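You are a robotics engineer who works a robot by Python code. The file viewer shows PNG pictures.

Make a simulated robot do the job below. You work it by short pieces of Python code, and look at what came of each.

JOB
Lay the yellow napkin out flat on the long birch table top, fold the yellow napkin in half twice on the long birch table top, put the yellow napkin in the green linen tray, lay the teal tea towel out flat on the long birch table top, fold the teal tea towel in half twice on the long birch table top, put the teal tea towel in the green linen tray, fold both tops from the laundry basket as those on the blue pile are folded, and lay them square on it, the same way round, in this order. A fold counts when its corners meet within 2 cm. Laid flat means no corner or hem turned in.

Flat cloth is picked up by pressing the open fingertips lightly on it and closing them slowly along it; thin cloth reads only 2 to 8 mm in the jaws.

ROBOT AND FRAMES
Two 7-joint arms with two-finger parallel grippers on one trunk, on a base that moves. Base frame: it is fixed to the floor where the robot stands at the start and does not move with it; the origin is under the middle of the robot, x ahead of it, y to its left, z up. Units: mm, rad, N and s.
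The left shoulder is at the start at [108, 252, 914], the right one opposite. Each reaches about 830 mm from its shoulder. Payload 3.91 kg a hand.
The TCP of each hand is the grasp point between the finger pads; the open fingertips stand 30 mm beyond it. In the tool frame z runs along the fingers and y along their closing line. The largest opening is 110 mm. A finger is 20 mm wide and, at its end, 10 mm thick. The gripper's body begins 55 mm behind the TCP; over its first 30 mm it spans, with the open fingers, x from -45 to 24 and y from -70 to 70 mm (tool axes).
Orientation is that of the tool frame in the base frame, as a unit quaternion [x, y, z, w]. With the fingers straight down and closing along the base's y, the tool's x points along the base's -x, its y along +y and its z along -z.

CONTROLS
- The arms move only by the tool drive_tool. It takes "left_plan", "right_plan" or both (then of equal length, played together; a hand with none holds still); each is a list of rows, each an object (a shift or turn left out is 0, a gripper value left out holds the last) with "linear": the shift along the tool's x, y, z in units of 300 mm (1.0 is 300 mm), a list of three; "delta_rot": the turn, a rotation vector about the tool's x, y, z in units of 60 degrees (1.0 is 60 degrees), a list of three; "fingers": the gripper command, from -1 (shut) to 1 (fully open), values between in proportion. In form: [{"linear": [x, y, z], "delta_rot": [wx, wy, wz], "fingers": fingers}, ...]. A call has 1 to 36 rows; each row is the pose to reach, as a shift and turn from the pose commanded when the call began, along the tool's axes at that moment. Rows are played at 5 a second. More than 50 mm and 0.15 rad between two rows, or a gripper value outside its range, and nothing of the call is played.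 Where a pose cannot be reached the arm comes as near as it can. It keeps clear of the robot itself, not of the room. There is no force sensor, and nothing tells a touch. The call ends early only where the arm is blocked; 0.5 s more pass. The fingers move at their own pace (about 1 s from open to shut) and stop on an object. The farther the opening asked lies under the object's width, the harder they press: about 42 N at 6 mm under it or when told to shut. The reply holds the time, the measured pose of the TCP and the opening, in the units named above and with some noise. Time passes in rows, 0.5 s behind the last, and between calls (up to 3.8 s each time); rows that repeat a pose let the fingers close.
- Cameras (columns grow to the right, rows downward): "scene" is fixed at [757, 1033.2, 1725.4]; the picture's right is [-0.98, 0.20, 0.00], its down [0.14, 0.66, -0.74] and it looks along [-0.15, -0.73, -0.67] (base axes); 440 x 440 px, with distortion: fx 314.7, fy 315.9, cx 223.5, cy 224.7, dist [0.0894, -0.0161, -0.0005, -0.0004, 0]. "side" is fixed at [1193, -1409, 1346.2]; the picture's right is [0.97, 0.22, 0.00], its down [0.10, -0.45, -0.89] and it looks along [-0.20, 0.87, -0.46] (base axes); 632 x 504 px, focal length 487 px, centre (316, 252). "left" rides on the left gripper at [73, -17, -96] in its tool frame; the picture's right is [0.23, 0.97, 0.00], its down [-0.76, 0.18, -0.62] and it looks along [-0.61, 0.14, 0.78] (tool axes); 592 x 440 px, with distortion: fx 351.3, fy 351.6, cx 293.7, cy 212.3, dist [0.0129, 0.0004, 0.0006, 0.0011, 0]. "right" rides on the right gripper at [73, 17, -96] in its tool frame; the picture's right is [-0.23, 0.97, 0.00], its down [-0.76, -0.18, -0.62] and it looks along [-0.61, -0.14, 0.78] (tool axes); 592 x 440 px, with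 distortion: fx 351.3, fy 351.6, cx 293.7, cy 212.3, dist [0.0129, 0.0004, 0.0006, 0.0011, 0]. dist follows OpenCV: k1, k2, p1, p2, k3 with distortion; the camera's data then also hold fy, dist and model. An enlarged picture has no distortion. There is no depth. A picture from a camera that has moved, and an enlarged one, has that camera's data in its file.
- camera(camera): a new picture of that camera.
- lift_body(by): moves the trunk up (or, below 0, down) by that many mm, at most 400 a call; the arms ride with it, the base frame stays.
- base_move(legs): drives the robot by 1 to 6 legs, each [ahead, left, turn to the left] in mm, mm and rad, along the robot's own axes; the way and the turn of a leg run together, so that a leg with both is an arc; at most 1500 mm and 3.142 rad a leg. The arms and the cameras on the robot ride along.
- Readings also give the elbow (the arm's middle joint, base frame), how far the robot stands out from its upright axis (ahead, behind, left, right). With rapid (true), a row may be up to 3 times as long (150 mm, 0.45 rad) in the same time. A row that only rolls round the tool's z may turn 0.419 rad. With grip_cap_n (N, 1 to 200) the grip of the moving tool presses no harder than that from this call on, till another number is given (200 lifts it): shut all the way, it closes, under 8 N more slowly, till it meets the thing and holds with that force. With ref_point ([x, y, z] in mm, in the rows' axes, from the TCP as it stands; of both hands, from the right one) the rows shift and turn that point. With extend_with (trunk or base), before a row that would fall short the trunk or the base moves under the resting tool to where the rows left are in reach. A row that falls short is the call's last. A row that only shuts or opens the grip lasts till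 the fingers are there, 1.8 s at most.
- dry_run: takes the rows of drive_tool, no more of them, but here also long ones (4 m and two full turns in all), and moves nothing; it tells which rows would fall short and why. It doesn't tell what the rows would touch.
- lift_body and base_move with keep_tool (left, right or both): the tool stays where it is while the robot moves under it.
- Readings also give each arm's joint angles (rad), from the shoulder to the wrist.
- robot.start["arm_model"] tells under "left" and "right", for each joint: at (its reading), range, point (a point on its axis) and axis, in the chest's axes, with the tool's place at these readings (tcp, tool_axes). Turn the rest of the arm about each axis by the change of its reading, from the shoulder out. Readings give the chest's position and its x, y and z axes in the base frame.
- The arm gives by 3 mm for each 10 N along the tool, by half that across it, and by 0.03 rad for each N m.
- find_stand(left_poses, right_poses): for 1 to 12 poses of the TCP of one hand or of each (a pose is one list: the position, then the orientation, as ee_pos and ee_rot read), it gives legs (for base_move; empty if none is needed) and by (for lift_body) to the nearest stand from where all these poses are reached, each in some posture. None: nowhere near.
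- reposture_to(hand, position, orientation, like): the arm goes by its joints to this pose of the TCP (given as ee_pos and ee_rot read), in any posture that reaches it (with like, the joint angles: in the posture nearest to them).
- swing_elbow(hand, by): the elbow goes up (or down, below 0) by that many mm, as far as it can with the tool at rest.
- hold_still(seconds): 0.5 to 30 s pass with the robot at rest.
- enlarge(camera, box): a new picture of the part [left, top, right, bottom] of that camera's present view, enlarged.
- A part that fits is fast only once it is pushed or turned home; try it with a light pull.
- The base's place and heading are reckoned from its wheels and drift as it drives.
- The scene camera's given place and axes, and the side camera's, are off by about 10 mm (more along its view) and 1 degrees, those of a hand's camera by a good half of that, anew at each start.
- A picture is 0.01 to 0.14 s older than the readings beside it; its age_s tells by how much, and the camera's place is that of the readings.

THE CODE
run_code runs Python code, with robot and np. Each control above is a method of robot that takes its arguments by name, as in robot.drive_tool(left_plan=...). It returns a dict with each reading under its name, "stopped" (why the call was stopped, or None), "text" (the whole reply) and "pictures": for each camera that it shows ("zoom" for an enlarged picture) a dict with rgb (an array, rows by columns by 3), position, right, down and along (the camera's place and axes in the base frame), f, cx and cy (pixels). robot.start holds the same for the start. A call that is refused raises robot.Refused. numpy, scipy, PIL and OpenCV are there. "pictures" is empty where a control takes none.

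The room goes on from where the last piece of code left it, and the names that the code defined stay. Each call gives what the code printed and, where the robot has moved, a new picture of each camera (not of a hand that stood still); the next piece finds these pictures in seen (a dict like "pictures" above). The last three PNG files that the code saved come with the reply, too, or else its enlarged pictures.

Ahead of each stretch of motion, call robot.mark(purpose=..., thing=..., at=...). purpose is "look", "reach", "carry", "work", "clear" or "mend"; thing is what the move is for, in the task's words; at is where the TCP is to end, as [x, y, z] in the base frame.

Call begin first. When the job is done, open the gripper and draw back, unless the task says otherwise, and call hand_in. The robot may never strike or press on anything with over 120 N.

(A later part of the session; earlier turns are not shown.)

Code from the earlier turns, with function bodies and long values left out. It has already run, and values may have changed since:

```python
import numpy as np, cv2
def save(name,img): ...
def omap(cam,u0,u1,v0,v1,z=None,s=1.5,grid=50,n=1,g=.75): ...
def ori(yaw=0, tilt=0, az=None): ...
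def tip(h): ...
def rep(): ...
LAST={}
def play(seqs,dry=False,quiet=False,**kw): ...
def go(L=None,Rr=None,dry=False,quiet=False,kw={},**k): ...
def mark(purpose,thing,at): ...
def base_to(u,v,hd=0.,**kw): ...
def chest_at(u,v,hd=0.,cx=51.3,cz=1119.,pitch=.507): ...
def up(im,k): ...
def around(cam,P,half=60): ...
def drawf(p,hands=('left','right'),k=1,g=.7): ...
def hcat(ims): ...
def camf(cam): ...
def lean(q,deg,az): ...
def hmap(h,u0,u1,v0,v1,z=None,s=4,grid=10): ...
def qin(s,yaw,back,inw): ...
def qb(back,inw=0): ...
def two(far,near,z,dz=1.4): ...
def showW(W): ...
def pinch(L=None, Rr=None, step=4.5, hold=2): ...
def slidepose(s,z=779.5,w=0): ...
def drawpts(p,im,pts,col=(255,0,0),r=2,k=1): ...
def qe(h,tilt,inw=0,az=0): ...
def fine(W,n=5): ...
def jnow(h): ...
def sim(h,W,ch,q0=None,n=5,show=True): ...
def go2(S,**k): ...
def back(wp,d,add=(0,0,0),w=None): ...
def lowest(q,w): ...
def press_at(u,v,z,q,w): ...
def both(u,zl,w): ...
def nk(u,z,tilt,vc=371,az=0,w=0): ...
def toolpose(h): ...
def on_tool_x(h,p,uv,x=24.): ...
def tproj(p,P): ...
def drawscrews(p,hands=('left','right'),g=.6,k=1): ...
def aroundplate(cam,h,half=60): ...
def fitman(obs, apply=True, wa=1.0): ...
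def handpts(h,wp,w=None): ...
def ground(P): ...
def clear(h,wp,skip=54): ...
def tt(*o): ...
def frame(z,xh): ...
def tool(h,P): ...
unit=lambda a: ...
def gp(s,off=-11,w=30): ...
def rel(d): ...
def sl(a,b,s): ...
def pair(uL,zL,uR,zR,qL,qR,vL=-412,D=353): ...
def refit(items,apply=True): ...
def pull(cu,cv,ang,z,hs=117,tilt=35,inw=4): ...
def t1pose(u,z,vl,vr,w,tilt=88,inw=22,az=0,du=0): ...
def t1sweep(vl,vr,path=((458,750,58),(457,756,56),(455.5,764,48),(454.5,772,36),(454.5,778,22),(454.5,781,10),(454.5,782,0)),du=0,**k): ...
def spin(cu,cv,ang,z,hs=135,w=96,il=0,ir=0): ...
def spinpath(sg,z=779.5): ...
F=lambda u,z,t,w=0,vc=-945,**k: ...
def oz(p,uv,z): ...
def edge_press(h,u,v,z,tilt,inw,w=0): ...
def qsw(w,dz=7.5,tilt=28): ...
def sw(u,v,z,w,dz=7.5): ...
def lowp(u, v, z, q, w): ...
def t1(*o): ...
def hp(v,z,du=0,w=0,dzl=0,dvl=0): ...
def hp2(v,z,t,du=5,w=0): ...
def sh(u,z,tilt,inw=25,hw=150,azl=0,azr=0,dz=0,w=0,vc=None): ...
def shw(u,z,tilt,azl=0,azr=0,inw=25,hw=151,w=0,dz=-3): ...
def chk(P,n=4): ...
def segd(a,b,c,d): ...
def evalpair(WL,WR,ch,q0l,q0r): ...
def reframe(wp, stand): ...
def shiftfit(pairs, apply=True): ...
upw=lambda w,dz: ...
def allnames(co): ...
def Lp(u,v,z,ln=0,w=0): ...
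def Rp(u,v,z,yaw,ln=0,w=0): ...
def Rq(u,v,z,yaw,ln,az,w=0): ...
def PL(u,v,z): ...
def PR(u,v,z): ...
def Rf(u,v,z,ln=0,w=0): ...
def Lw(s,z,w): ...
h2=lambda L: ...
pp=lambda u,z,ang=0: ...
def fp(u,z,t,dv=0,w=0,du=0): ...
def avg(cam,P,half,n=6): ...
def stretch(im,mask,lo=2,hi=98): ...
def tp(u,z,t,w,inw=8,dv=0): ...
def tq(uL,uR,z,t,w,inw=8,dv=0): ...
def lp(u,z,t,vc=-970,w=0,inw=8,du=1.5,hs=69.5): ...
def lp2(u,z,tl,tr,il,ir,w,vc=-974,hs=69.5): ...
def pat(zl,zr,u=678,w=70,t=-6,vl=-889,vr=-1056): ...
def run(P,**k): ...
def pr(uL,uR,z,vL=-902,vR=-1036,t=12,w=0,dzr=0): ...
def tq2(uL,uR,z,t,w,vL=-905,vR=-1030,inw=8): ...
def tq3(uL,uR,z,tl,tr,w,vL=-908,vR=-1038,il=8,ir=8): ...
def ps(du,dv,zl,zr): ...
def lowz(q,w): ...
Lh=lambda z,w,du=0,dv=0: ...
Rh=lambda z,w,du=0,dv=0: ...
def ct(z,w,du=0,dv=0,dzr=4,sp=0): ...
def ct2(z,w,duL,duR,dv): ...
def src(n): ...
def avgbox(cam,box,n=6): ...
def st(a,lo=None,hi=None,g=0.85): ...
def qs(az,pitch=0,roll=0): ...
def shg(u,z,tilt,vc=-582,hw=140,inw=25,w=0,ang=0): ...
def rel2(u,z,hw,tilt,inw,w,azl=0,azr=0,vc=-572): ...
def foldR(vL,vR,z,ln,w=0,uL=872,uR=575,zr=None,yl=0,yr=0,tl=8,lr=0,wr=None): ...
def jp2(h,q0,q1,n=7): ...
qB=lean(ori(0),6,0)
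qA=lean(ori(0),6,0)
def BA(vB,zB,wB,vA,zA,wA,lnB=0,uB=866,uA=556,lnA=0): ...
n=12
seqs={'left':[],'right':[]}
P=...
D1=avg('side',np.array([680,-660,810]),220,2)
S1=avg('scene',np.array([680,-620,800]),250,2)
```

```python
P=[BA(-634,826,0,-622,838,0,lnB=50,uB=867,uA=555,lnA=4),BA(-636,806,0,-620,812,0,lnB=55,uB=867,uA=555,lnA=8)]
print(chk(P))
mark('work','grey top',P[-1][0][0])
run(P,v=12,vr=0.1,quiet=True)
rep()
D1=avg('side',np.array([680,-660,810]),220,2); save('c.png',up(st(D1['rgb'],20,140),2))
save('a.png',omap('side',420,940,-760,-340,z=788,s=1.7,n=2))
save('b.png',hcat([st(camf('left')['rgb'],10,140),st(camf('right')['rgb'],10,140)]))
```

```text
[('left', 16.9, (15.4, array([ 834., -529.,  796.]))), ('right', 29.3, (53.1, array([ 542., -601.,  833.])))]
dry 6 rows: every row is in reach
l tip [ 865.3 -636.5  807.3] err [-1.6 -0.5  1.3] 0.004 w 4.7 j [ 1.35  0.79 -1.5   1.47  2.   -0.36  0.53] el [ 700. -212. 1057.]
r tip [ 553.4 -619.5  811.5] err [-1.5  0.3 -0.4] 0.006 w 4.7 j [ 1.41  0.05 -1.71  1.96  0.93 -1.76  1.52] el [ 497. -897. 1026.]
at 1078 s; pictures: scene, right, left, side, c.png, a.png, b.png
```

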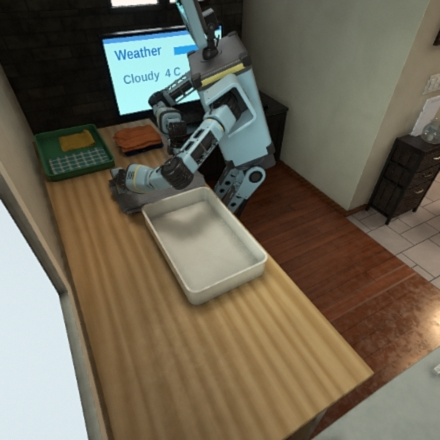

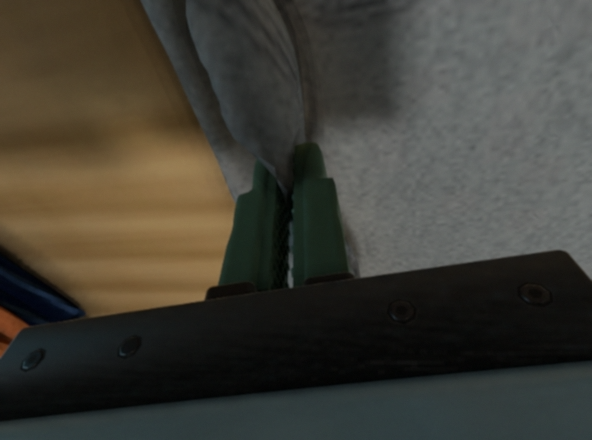

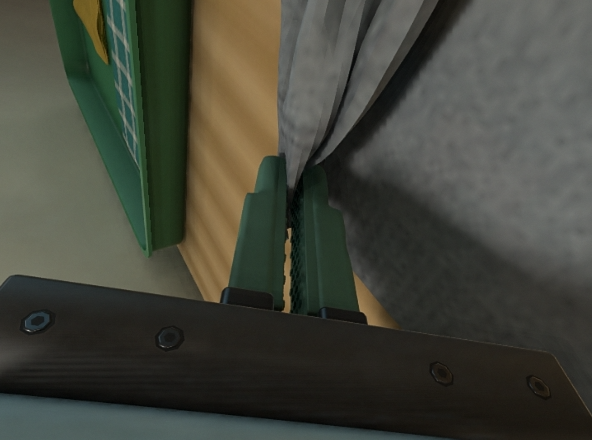

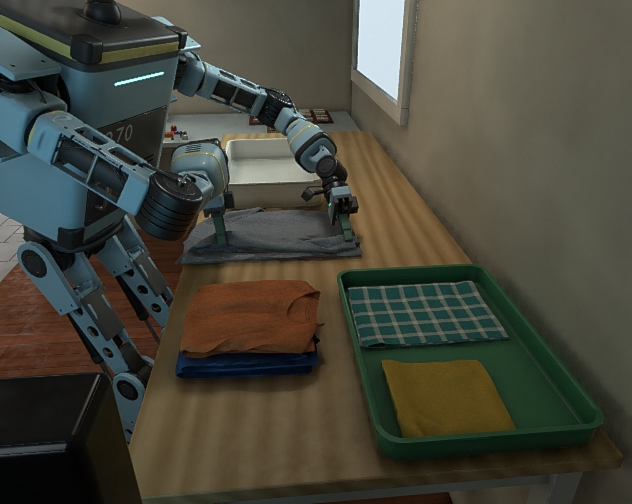

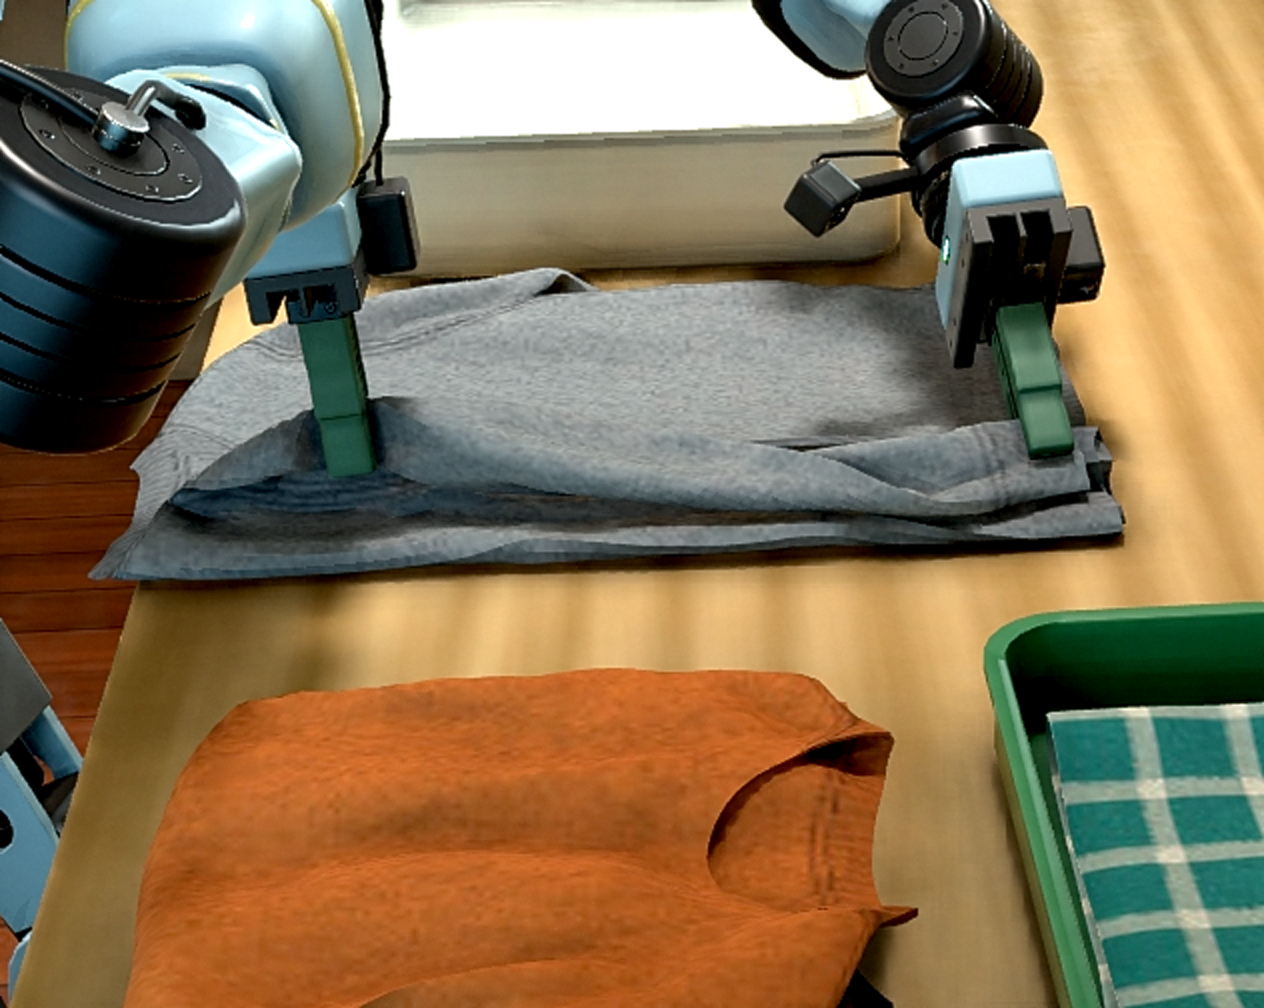

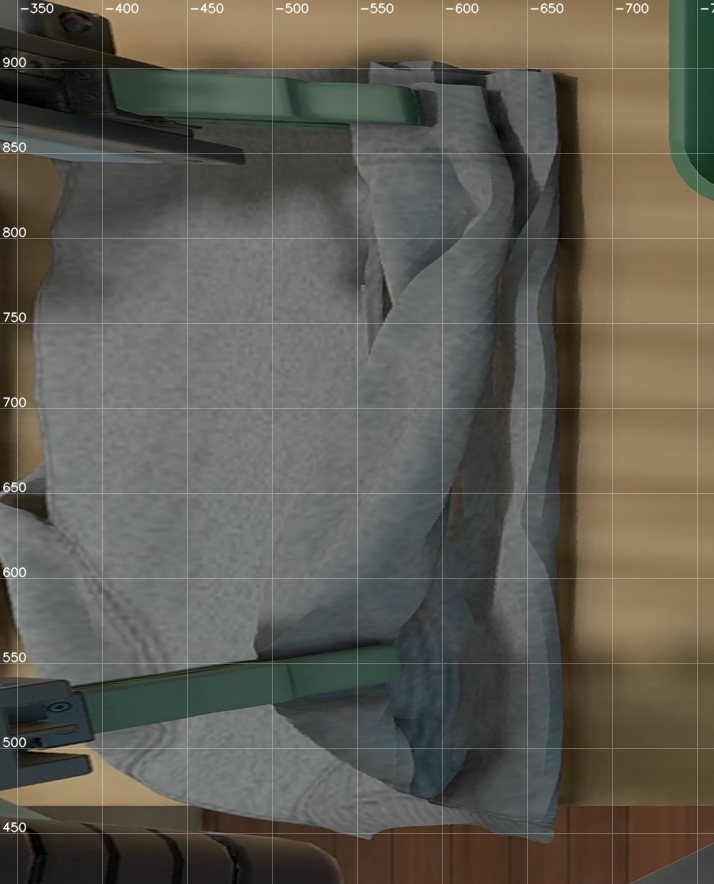

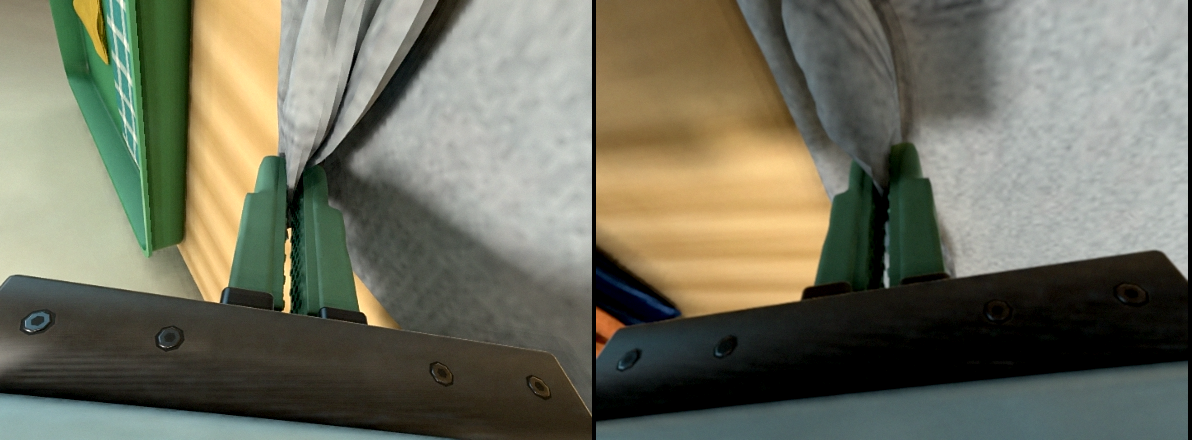

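```python
P=[BA(-630,808,14,-610,812,18,lnB=53,uB=867,uA=555,lnA=8),BA(-610,814,22,-590,815,28,lnB=50,uB=867,uA=555,lnA=6),BA(-585,835,26,-570,835,32,lnB=42,uB=867,uA=555,lnA=2),BA(-560,900,36,-565,900,36,lnB=20,uB=850,uA=570,lnA=-5)]
print(chk(P))
mark('clear','grey top',P[-1][0][0])
run(P,v=18,vr=0.12,vw=7,quiet=True)
rep()
D1=avg('side',np.array([680,-600,810]),220,2); save('c.png',up(st(D1['rgb'],20,140),2))
save('a.png',hcat([omap('side',420,940,-760,-320,z=788,s=1.7,n=2),omap('scene',420,940,-760,-320,z=788,s=1.7,n=2)]))
```

```text
[('left', 11.8, (16.9, array([ 835., -527.,  797.]))), ('right', 28.0, (51.8, array([ 542., -582.,  832.])))]
dry 11 rows: every row is in reach
l tip [ 848.6 -559.6  900.8] err [-1.3  0.3  0.9] 0.005 w 36.1 j [ 1.99  0.86 -1.92  1.8   1.52 -0.91  1.36] el [ 729. -210. 1199.]
r tip [ 568.2 -564.4  900.4] err [-1.9  0.6  0.4] 0.004 w 34.9 j [ 1.47 -0.01 -1.49  2.02  1.08 -1.74  1.55] el [ 516. -884. 1050.]
at 1081 s; pictures: scene, right, left, side, c.png, a.png
```

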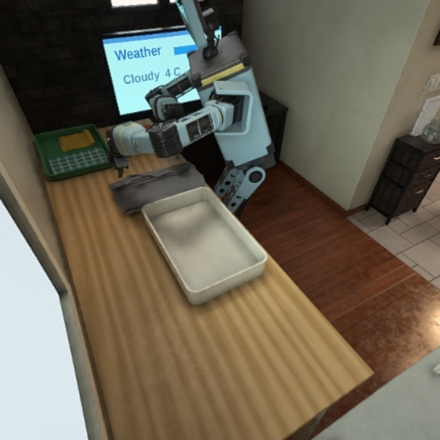

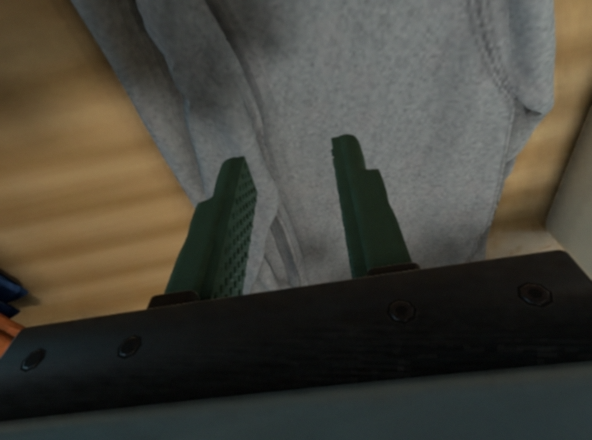

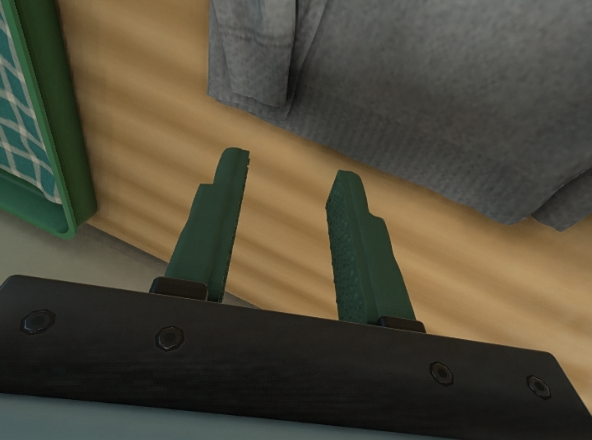

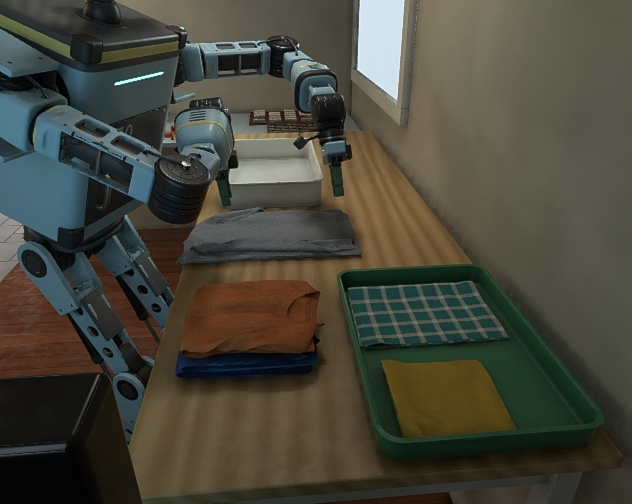

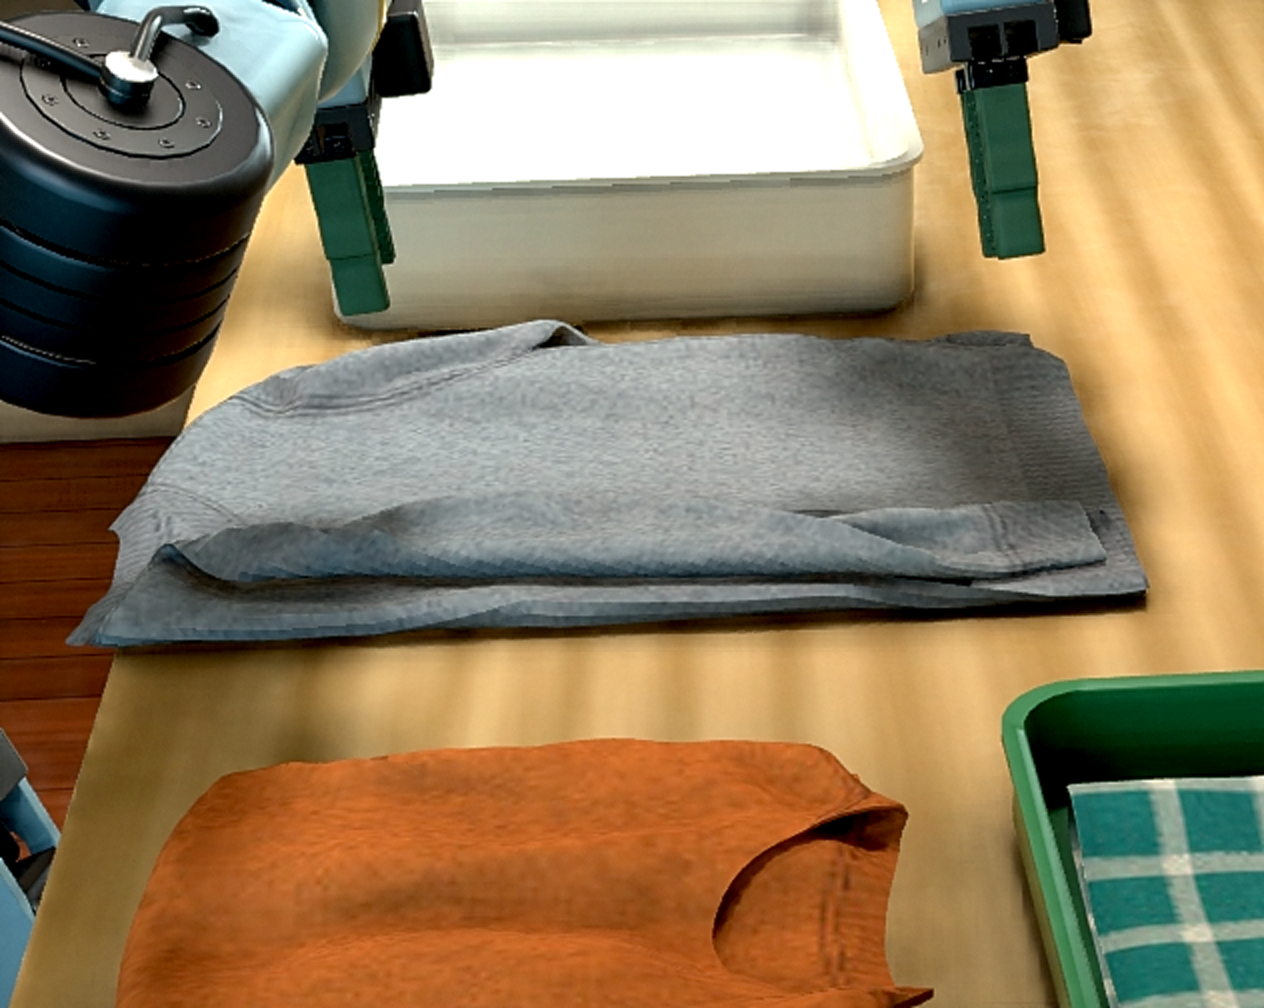

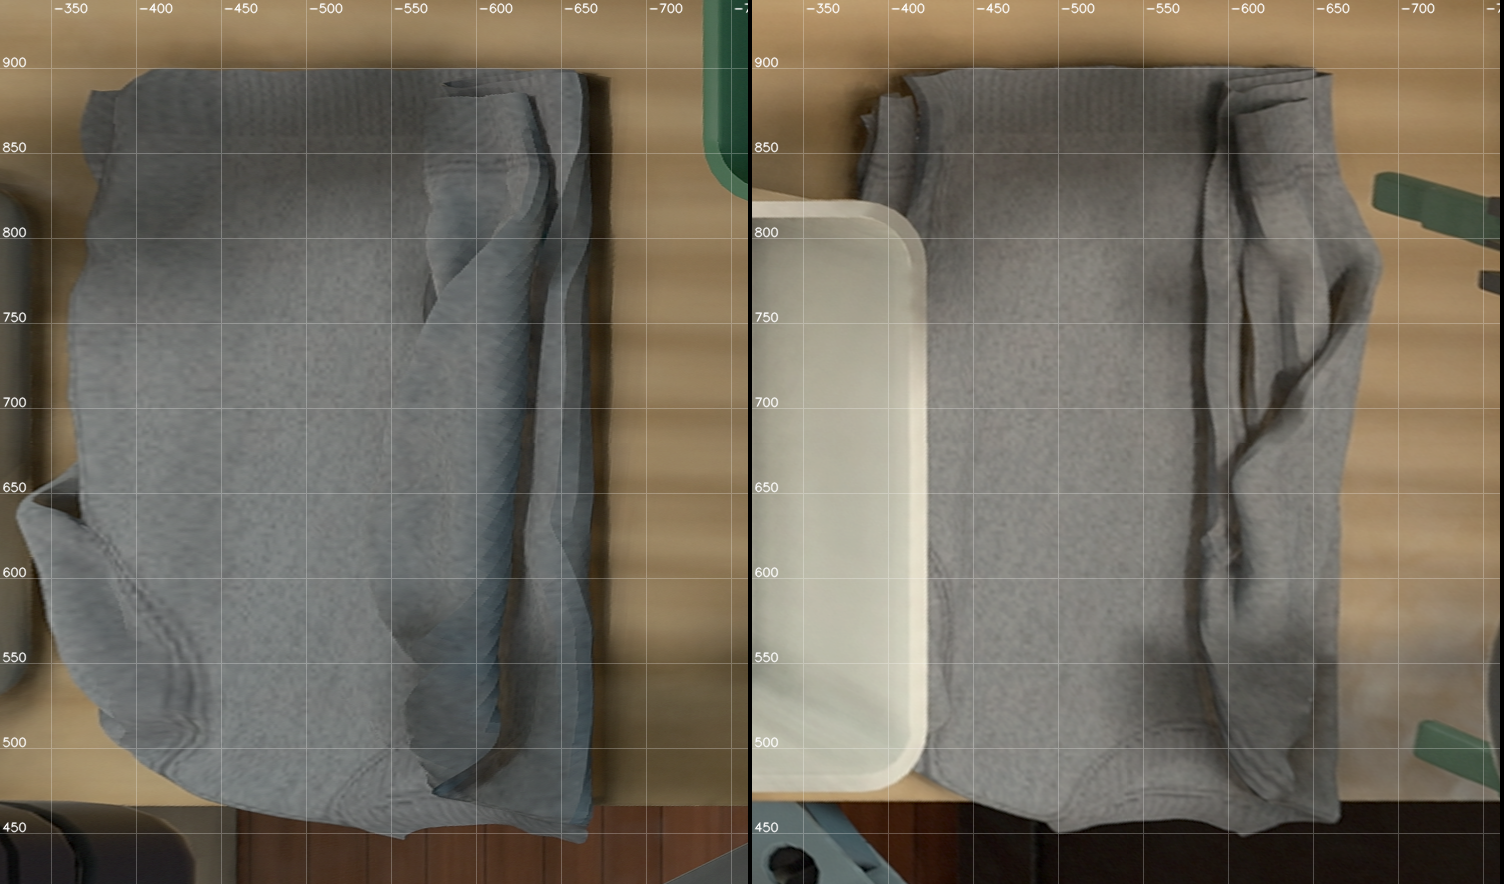

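```python
def AB(vA,zA,wA,vB,zB,wB,lnB=0,lnA=0,uA=556,uB=864):
    return ((np.array([uA,vA,zA],float),lean(lean(ori(0),6,0),lnA,90),wA),(np.array([uB,vB,zB],float),lean(lean(ori(0),6,0),lnB,90),wB))
seq=[AB(-400,900,58,-402,900,50,lnA=5),AB(-396,785,58,-402,782,50,lnA=5),AB(-425,785,0,-425,782,0,lnA=5),AB(-470,858,0,-470,840,0,25,3),AB(-512,810,0,-505,805,0,55,8),AB(-560,835,0,-555,835,0,42,0)]
print([ (clear('left',s[0]),clear('right',s[1])) for s in seq[1:3]])
q0l_=np.array([1.2,0.5,-1.3,2.1,0.8,-1.7,-1.0]); q0r_=np.array([1.8,0.1,-1.9,1.0,1.6,-1.1,-1.2])
print(jnow('left'),jnow('right'))
for stand in [(280,-588,0.38),(285,-570,0.38),(290,-575,0.42)]:
    c=chest_at(*stand,26,1203,0.349)
    e,j2,j4,d,res=evalpair([s[0][:2] for s in seq],[s[1][:2] for s in seq],c,np.array([1.2,0.5,-1.3,2.1,0.8,-1.7,1.0]),np.array([1.8,0.1,-1.9,1.0,1.6,-1.1,1.2]))
    print(stand,e,j2,j4,d, np.round(min(x[0][5] for x in res['left']),2))
standL=(285,-575,0.38)
hl,hr=reframe(seq[0][0],standL),reframe(seq[0][1],standL); print(hl[0],hr[0])
qL0=toolpose('left')[1]; qR0=toolpose('right')[1]
P=[((np.array([800,-490,915.]),sl(qL0,hl[1],0.3),44),(np.array([580,-720,915.]),sl(qR0,hr[1],0.3),40)),
   ((np.array([700,-520,915.]),sl(qL0,hl[1],0.65),52),(np.array([700,-820,915.]),sl(qR0,hr[1],0.65),46)),(hl,hr)]
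r=go(L=[p[0] for p in P],Rr=[p[1] for p in P],dry=True,v=42)
print(chk(P))
```

```text
[((0.3, 24.5, array([ 543., -443.,  805.])), (0.7, 25.5, array([ 851., -377.,  806.]))), ((2.8, 27.0, array([ 543., -443.,  807.])), (0.7, 25.5, array([ 851., -425.,  806.])))]
[ 1.986  0.855 -1.918  1.796  1.52  -0.908  1.356] [ 1.473 -0.009 -1.494  2.016  1.079 -1.74   1.552]
(280, -588, 0.38) 0.1 [ 0.01 -0.02] [0.74 2.27] 269 -1.96
(285, -570, 0.38) 0.1 [-0.03  0.06] [0.89 2.27] 278 -1.96
(290, -575, 0.42) 0.1 [-0.05  0.12] [0.98 2.26] 286 -1.96
[ 597.72538197 -613.27694592  900.        ] [ 816.88018457 -829.70054097  900.        ]
dry 12 rows: every row is in reach
[('left', 112.5, (134.2, array([ 827., -498.,  915.]))), ('right', 73.0, (97.8, array([ 825., -803.,  924.])))]
at 1081 s; pictures: scene, side
```

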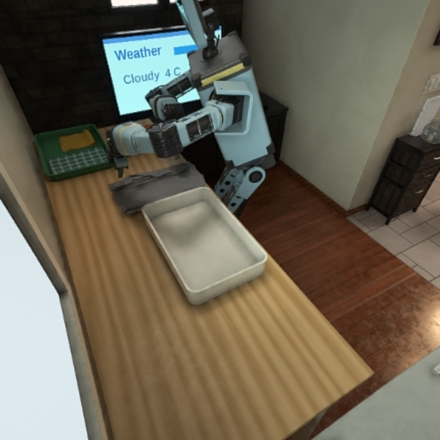

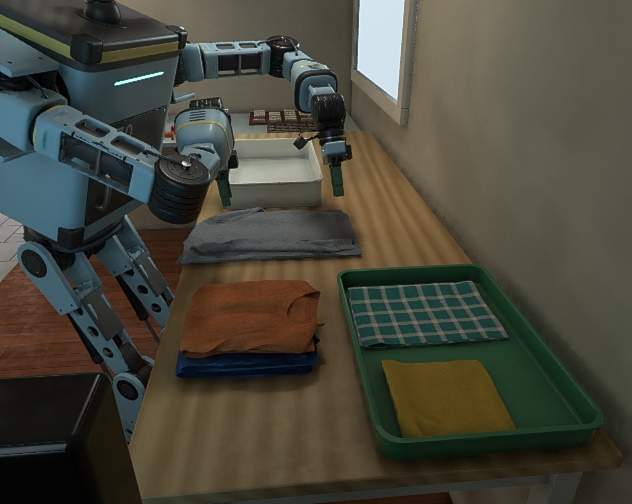

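```python
mark('reach','grey top',seq[0][1][0])
run(P,v=42,quiet=True)
r=base_to(*standL); LAST['r']=r
rep()
lz=avgbox('left',[150,0,450,223],3); rz=avgbox('right',[150,0,450,223],3)
save('a.png',up(st(lz['rgb'],10,130),2)); save('b.png',up(st(rz['rgb'],10,130),2))
```

```text
dry 12 rows: every row is in reach
base (array([ 282.57083773, -571.41685979]), np.float64(0.3853654703722159)) None
l tip [ 555.9 -395.4  902.5] err [0. 0. 0.] 0.000 w 58.4 j [ 2.04  0.33 -1.95  2.27  1.34 -1.32  1.58] el [ 498. -126. 1223.]
r tip [ 861.5 -396.   899.1] err [0. 0. 0.] 0.000 w 49.1 j [ 1.63  0.13 -1.29  1.08  1.1  -1.61  1.27] el [ 724. -685. 1110.]
at 1087 s; pictures: scene, right, left, side, a.png, b.png
```

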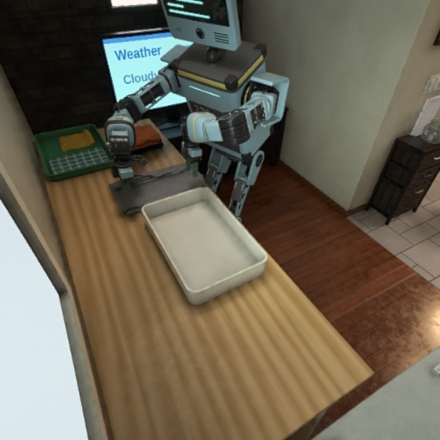

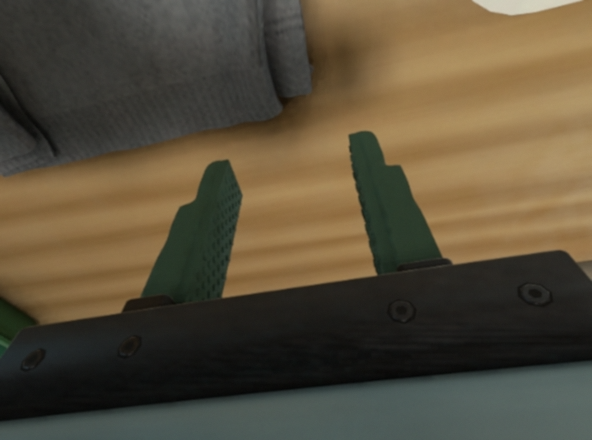

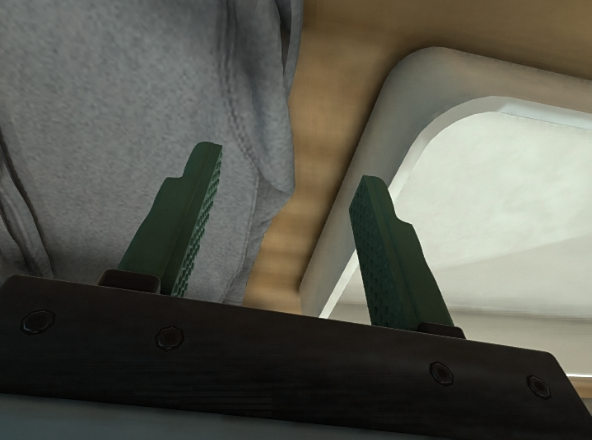

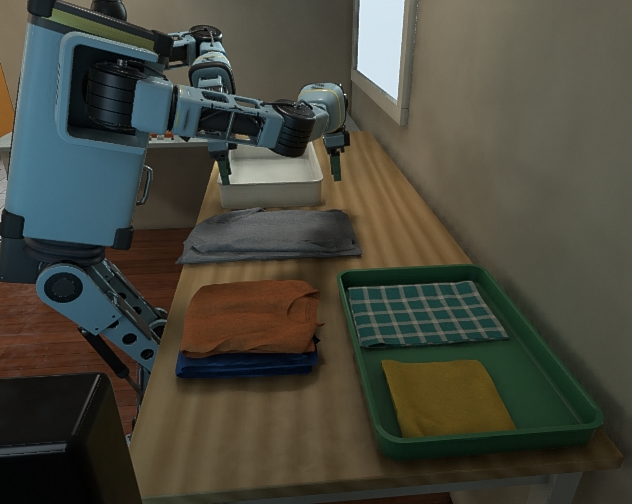

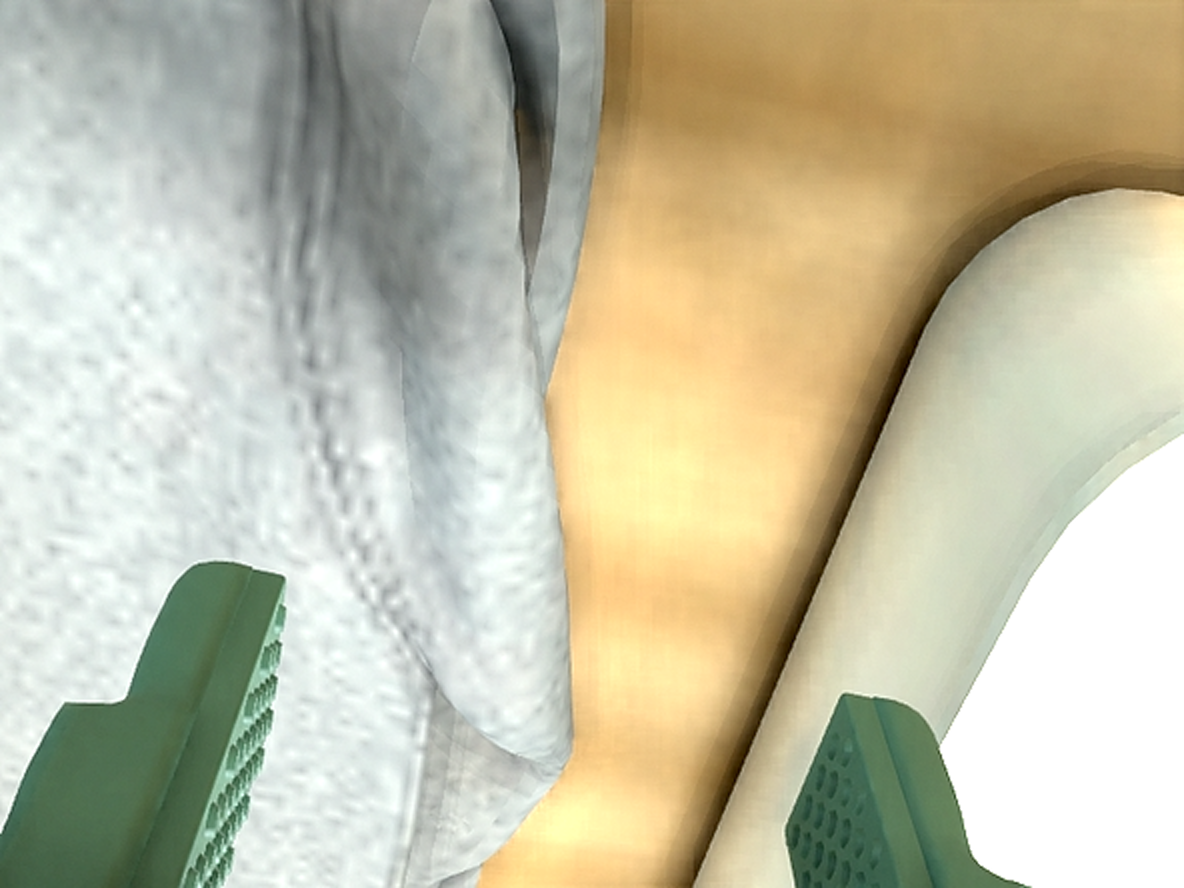

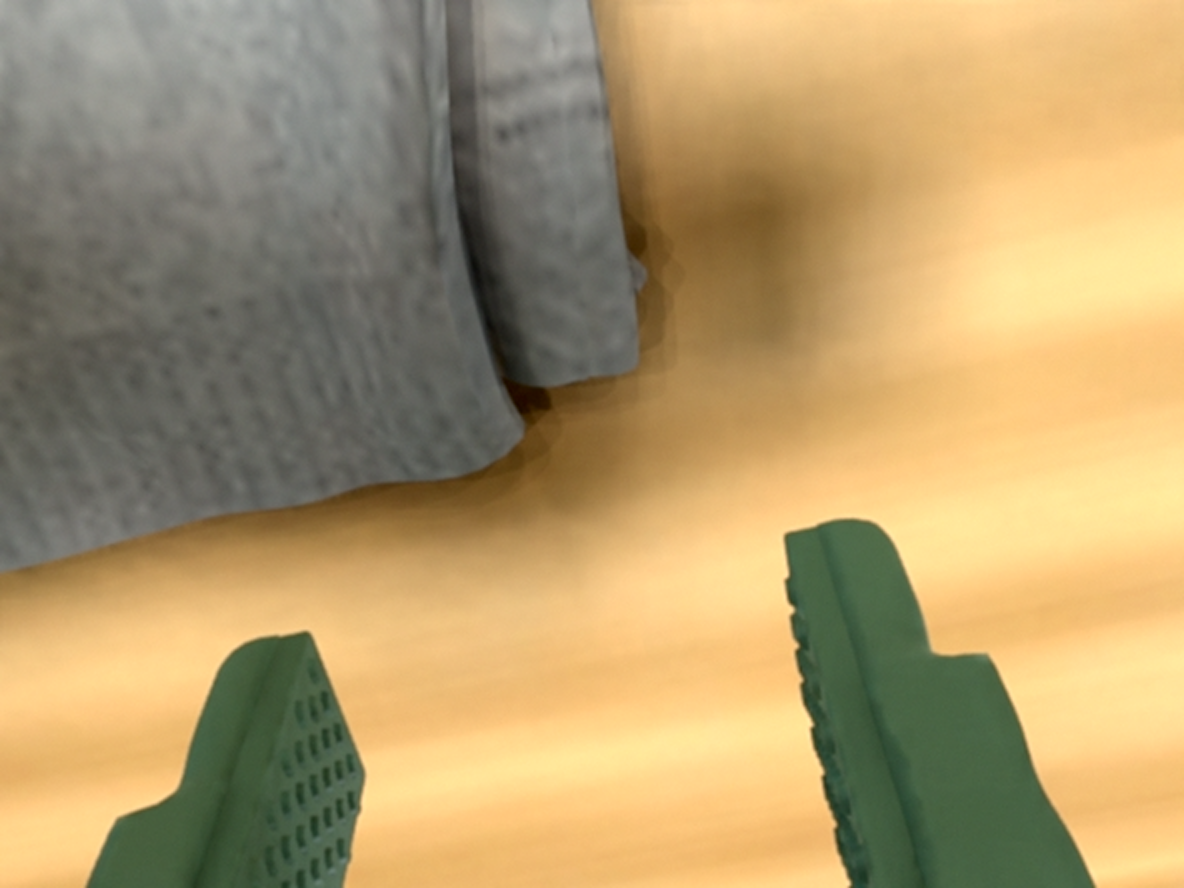

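```python
S2=avg('scene',np.array([870,-420,790]),70,5)
print('R: hem corner',oz(rz,(523/2,432/2),793),'cuff corner',oz(rz,(638/2,368/2),797),'tab',oz(rz,(645/2,272/2),783),'body edge',oz(rz,(445/2,240/2),803),'cuff outer',oz(rz,(610/2,110/2),797), 'hem line',oz(rz,(100/2,547/2),784))
print('L: outer',[np.round(oz(lz,(x/2,y/2),z)) for x,y,z in ((603,50,786),(585,230,786),(548,395,786),(548,395,805),(570,700,808))],'seam',[np.round(oz(lz,(x/2,y/2),790)) for x,y in ((315,100),(305,300),(330,460),(430,670))])
print('basket foot',oz(lz,(850/2,500/2),783),oz(lz,(720/2,820/2),783),'rim',oz(lz,(960/2,700/2),863))
save('a.png',up(st(S2['rgb'],20,170),2))
zs1=around('side',tip('left')+[0,0,30],55); zs2=around('side',tip('right')+[0,0,30],55); zs3=around('scene',tip('left')+[0,0,30],55); zs4=around('scene',tip('right')+[0,0,30],55)
save('b.png',hcat([drawf(zs1),drawf(zs2)])); save('c.png',hcat([drawf(zs3,k=2),drawf(zs4,k=2)]))
```

```text
R: hem corner [ 887.7 -406.3  793. ] cuff corner [ 878.8 -384.4  797. ] tab [ 869.1 -380.5  783. ] body edge [ 849.2 -408.9  803. ] cuff outer [ 838.8 -381.   797. ] hem line [ 896.8 -492.7  784. ]
L: outer [array([ 521., -387.,  786.]), array([ 548., -384.,  786.]), array([ 577., -383.,  786.]), array([ 568., -386.,  805.]), array([ 627., -368.,  808.])] seam [array([ 536., -428.,  790.]), array([ 567., -427.,  790.]), array([ 595., -419.,  790.]), array([ 639., -394.,  790.])]
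basket foot [ 588.2 -319.9  783. ] [ 675.9 -318.2  783. ] rim [ 573.9 -326.   863. ]
at 1087 s; pictures: a.png, b.png, c.png
```

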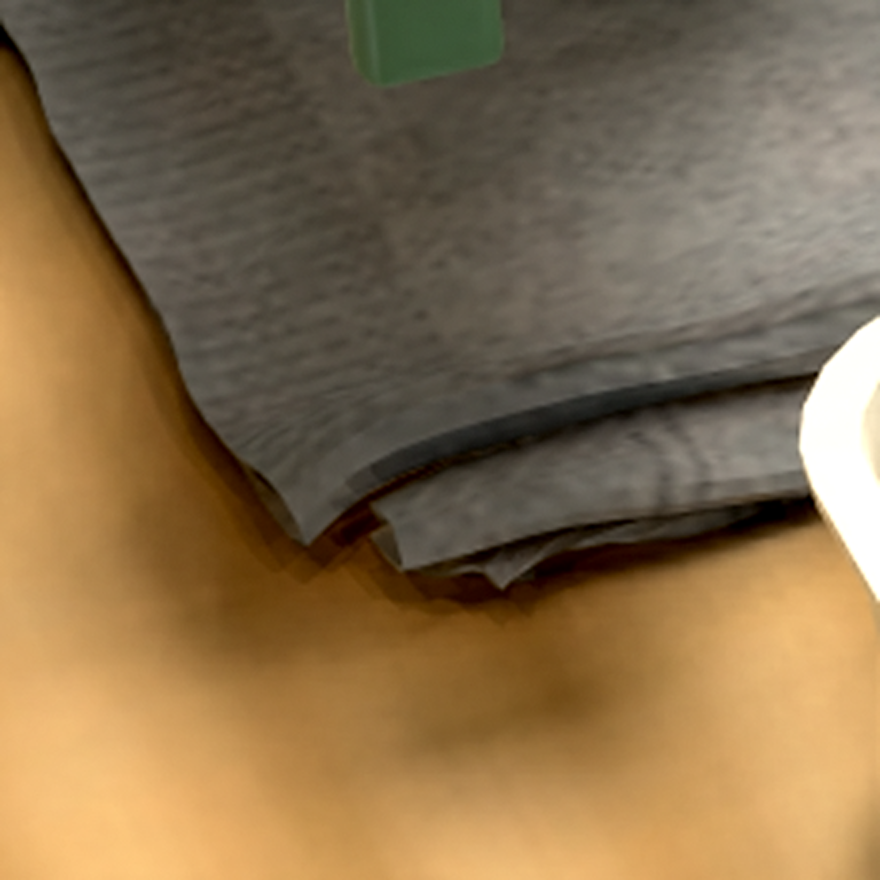

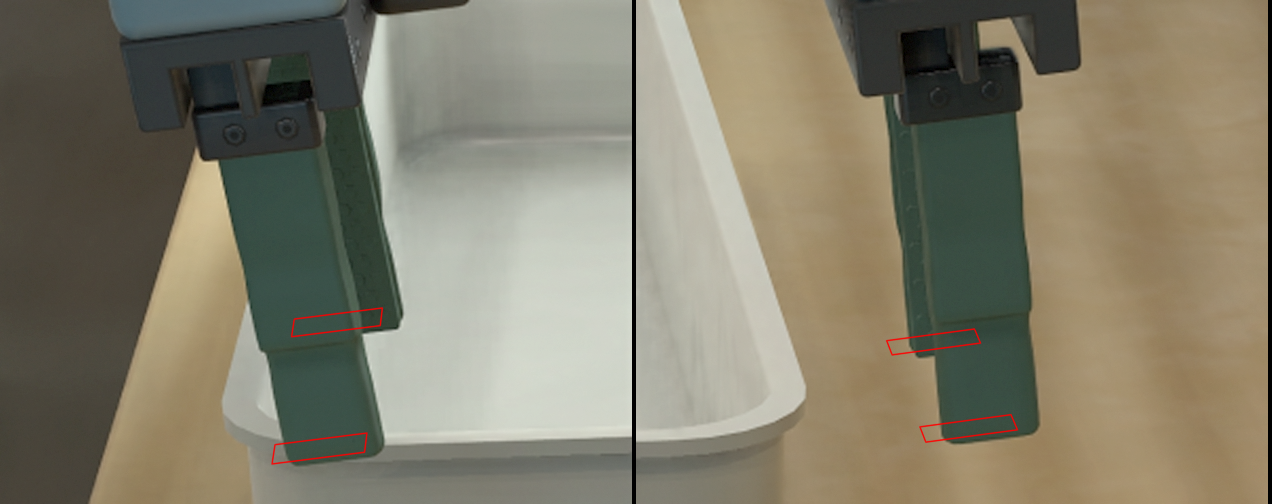

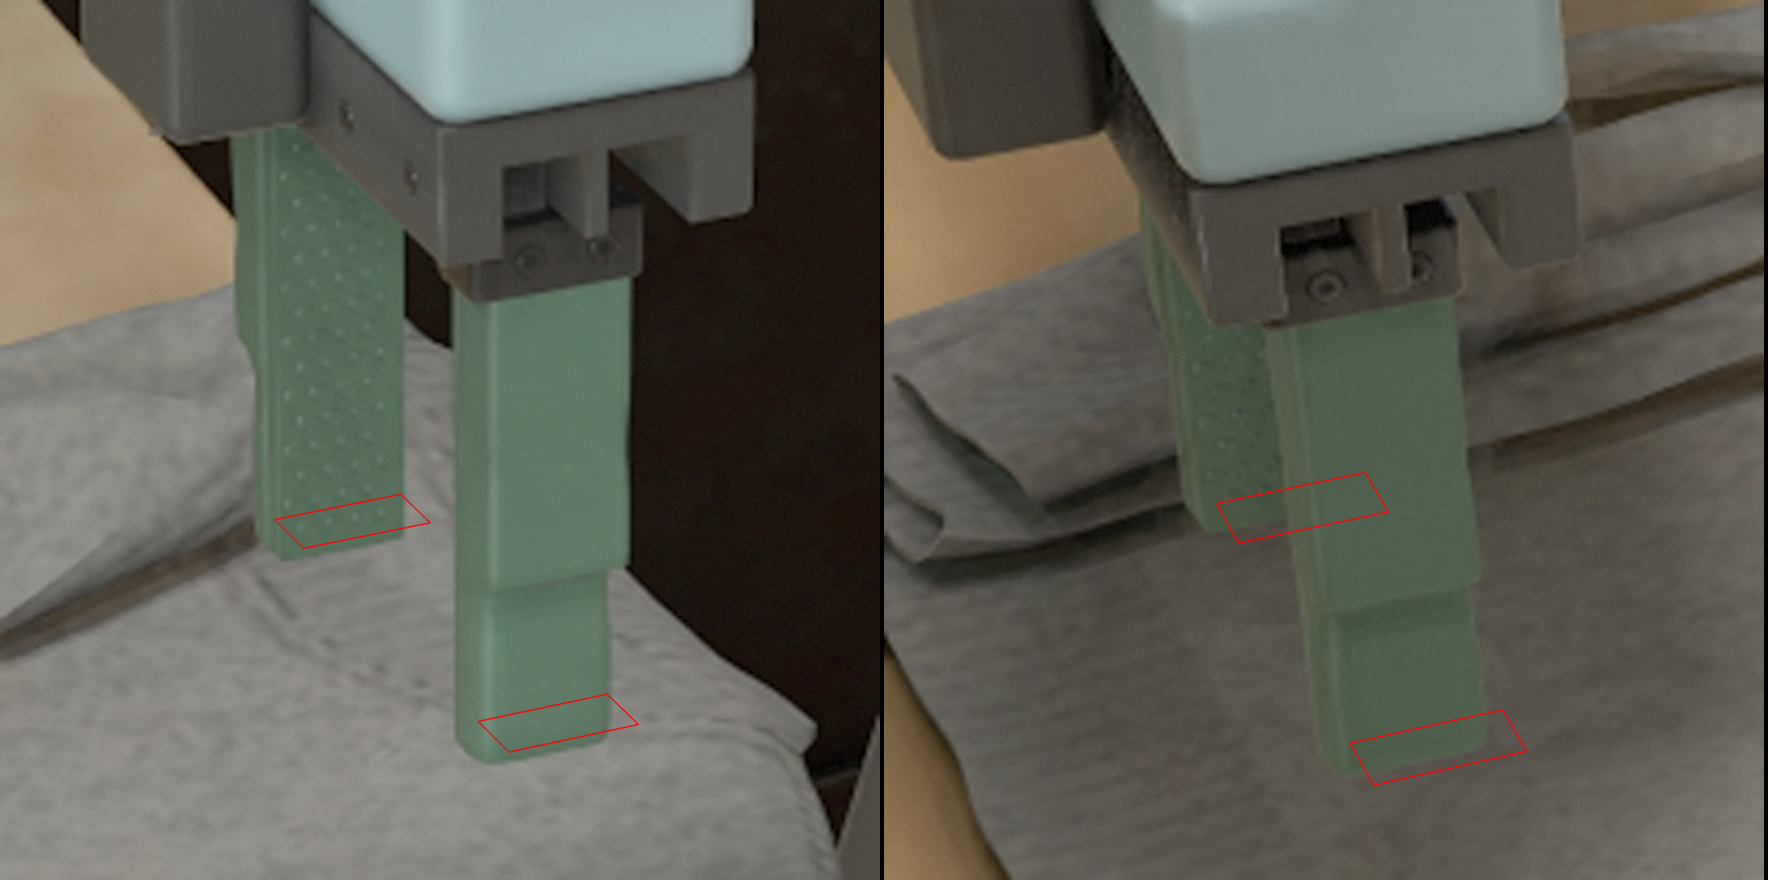

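```python
def AB(vA,zA,wA,vB,zB,wB,lnB=0,lnA=0,uA=552,uB=859,tB=0):
    return ((np.array([uA,vA,zA],float),lean(lean(ori(0),5,0),lnA,90),wA),(np.array([uB,vB,zB],float),lean(lean(ori(0),tB,0),lnB,90),wB))
P=[AB(-403,830,52,-401,830,52),AB(-403,800,52,-401,800,52),AB(-403,785,52,-401,784.5,52)]
print(chk(P))
mark('reach','grey top',P[-1][1][0])
run(P,v=28,vw=10,quiet=True)
rep()
save('a.png',hcat([st(camf('left')['rgb'],10,140),st(camf('right')['rgb'],10,140)]))
```

```text
[('left', 3.8, (28.7, array([ 540., -377.,  809.]))), ('right', 4.2, (29.2, array([ 869., -375.,  810.])))]
dry 6 rows: every row is in reach
l tip [ 551.1 -403.3  783.5] err [-1.  -0.3 -1.5] 0.004 w 52.0 j [ 1.78  0.32 -2.11  2.11  1.03 -1.16  1.57] el [ 495. -127. 1137.]
r tip [ 858.7 -400.9  784. ] err [-0.5  0.2 -0.5] 0.008 w 51.3 j [ 1.48  0.02 -1.29  0.75  1.08 -1.42  1.08] el [ 696. -655. 1062.]
at 1089 s; pictures: scene, right, left, side, a.png
```

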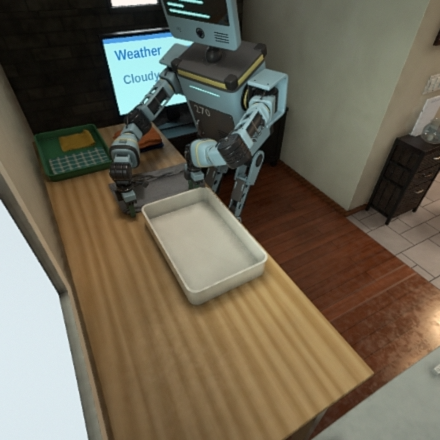

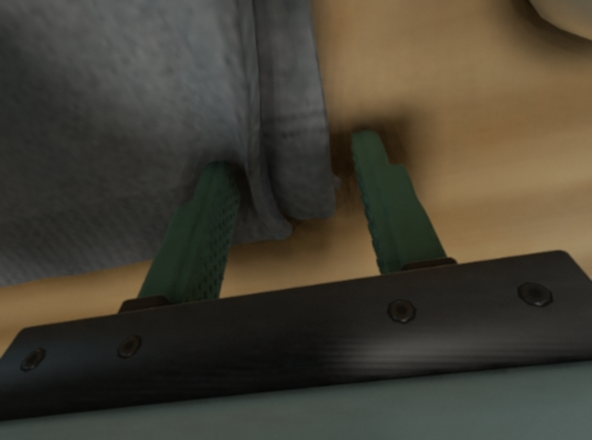

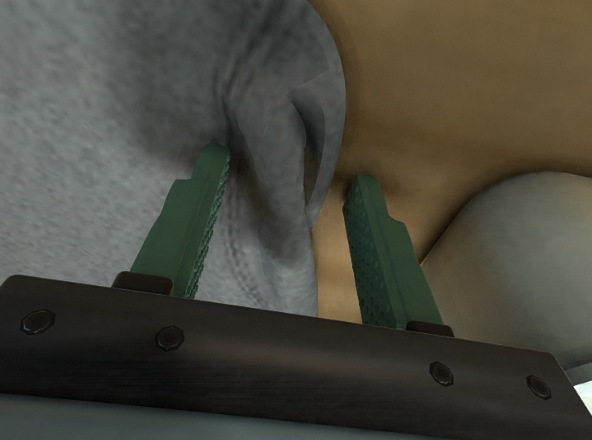

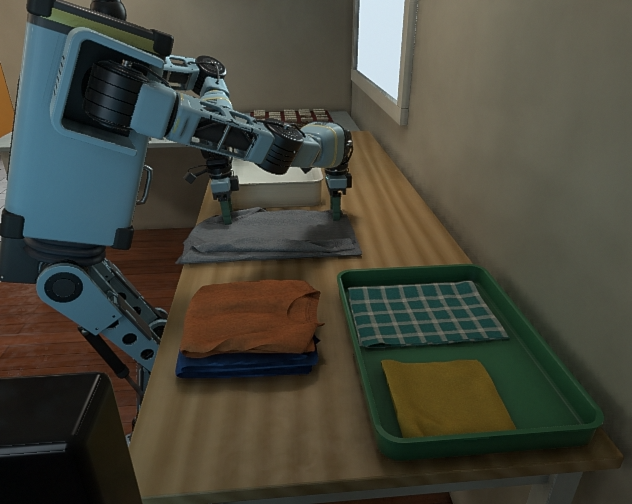

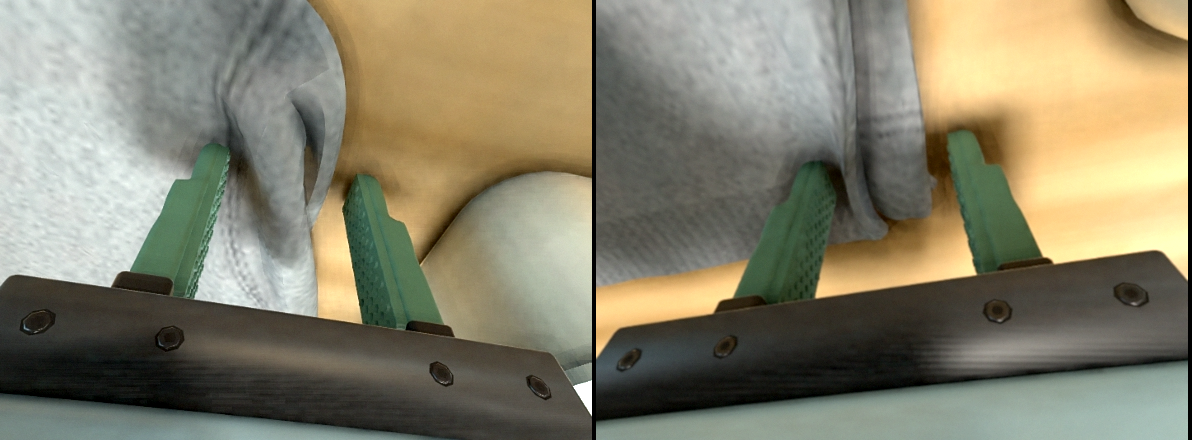

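```python
n=10; seqs={'left':[],'right':[]}
for i in range(n+2):
    s=min(1,(i+1)/n)
    a,b=AB(-403-22*s,783.5,52*(1-s),-401-23*s,782.5,52*(1-s))
    seqs['left'].append(a); seqs['right'].append(b)
r=play(seqs,quiet=True)
rep()
save('a.png',hcat([st(camf('left')['rgb'],10,140),st(camf('right')['rgb'],10,140)]))
S2=avg('scene',np.array([870,-420,790]),70,2); save('c.png',up(st(S2['rgb'],20,140),2))
```

```text
l tip [ 553.1 -424.2  782.6] err [ 1.1  0.9 -0.9] 0.003 w 4.6 j [ 1.78  0.26 -2.1   2.1   1.04 -1.17  1.61] el [ 507. -147. 1134.]
r tip [ 858.5 -423.9  783.1] err [-0.5  0.1  0.6] 0.003 w 6.4 j [ 1.48  0.12 -1.32  0.9   1.11 -1.44  1.14] el [ 705. -688. 1059.]
at 1092 s; pictures: scene, right, left, side, a.png, c.png
```

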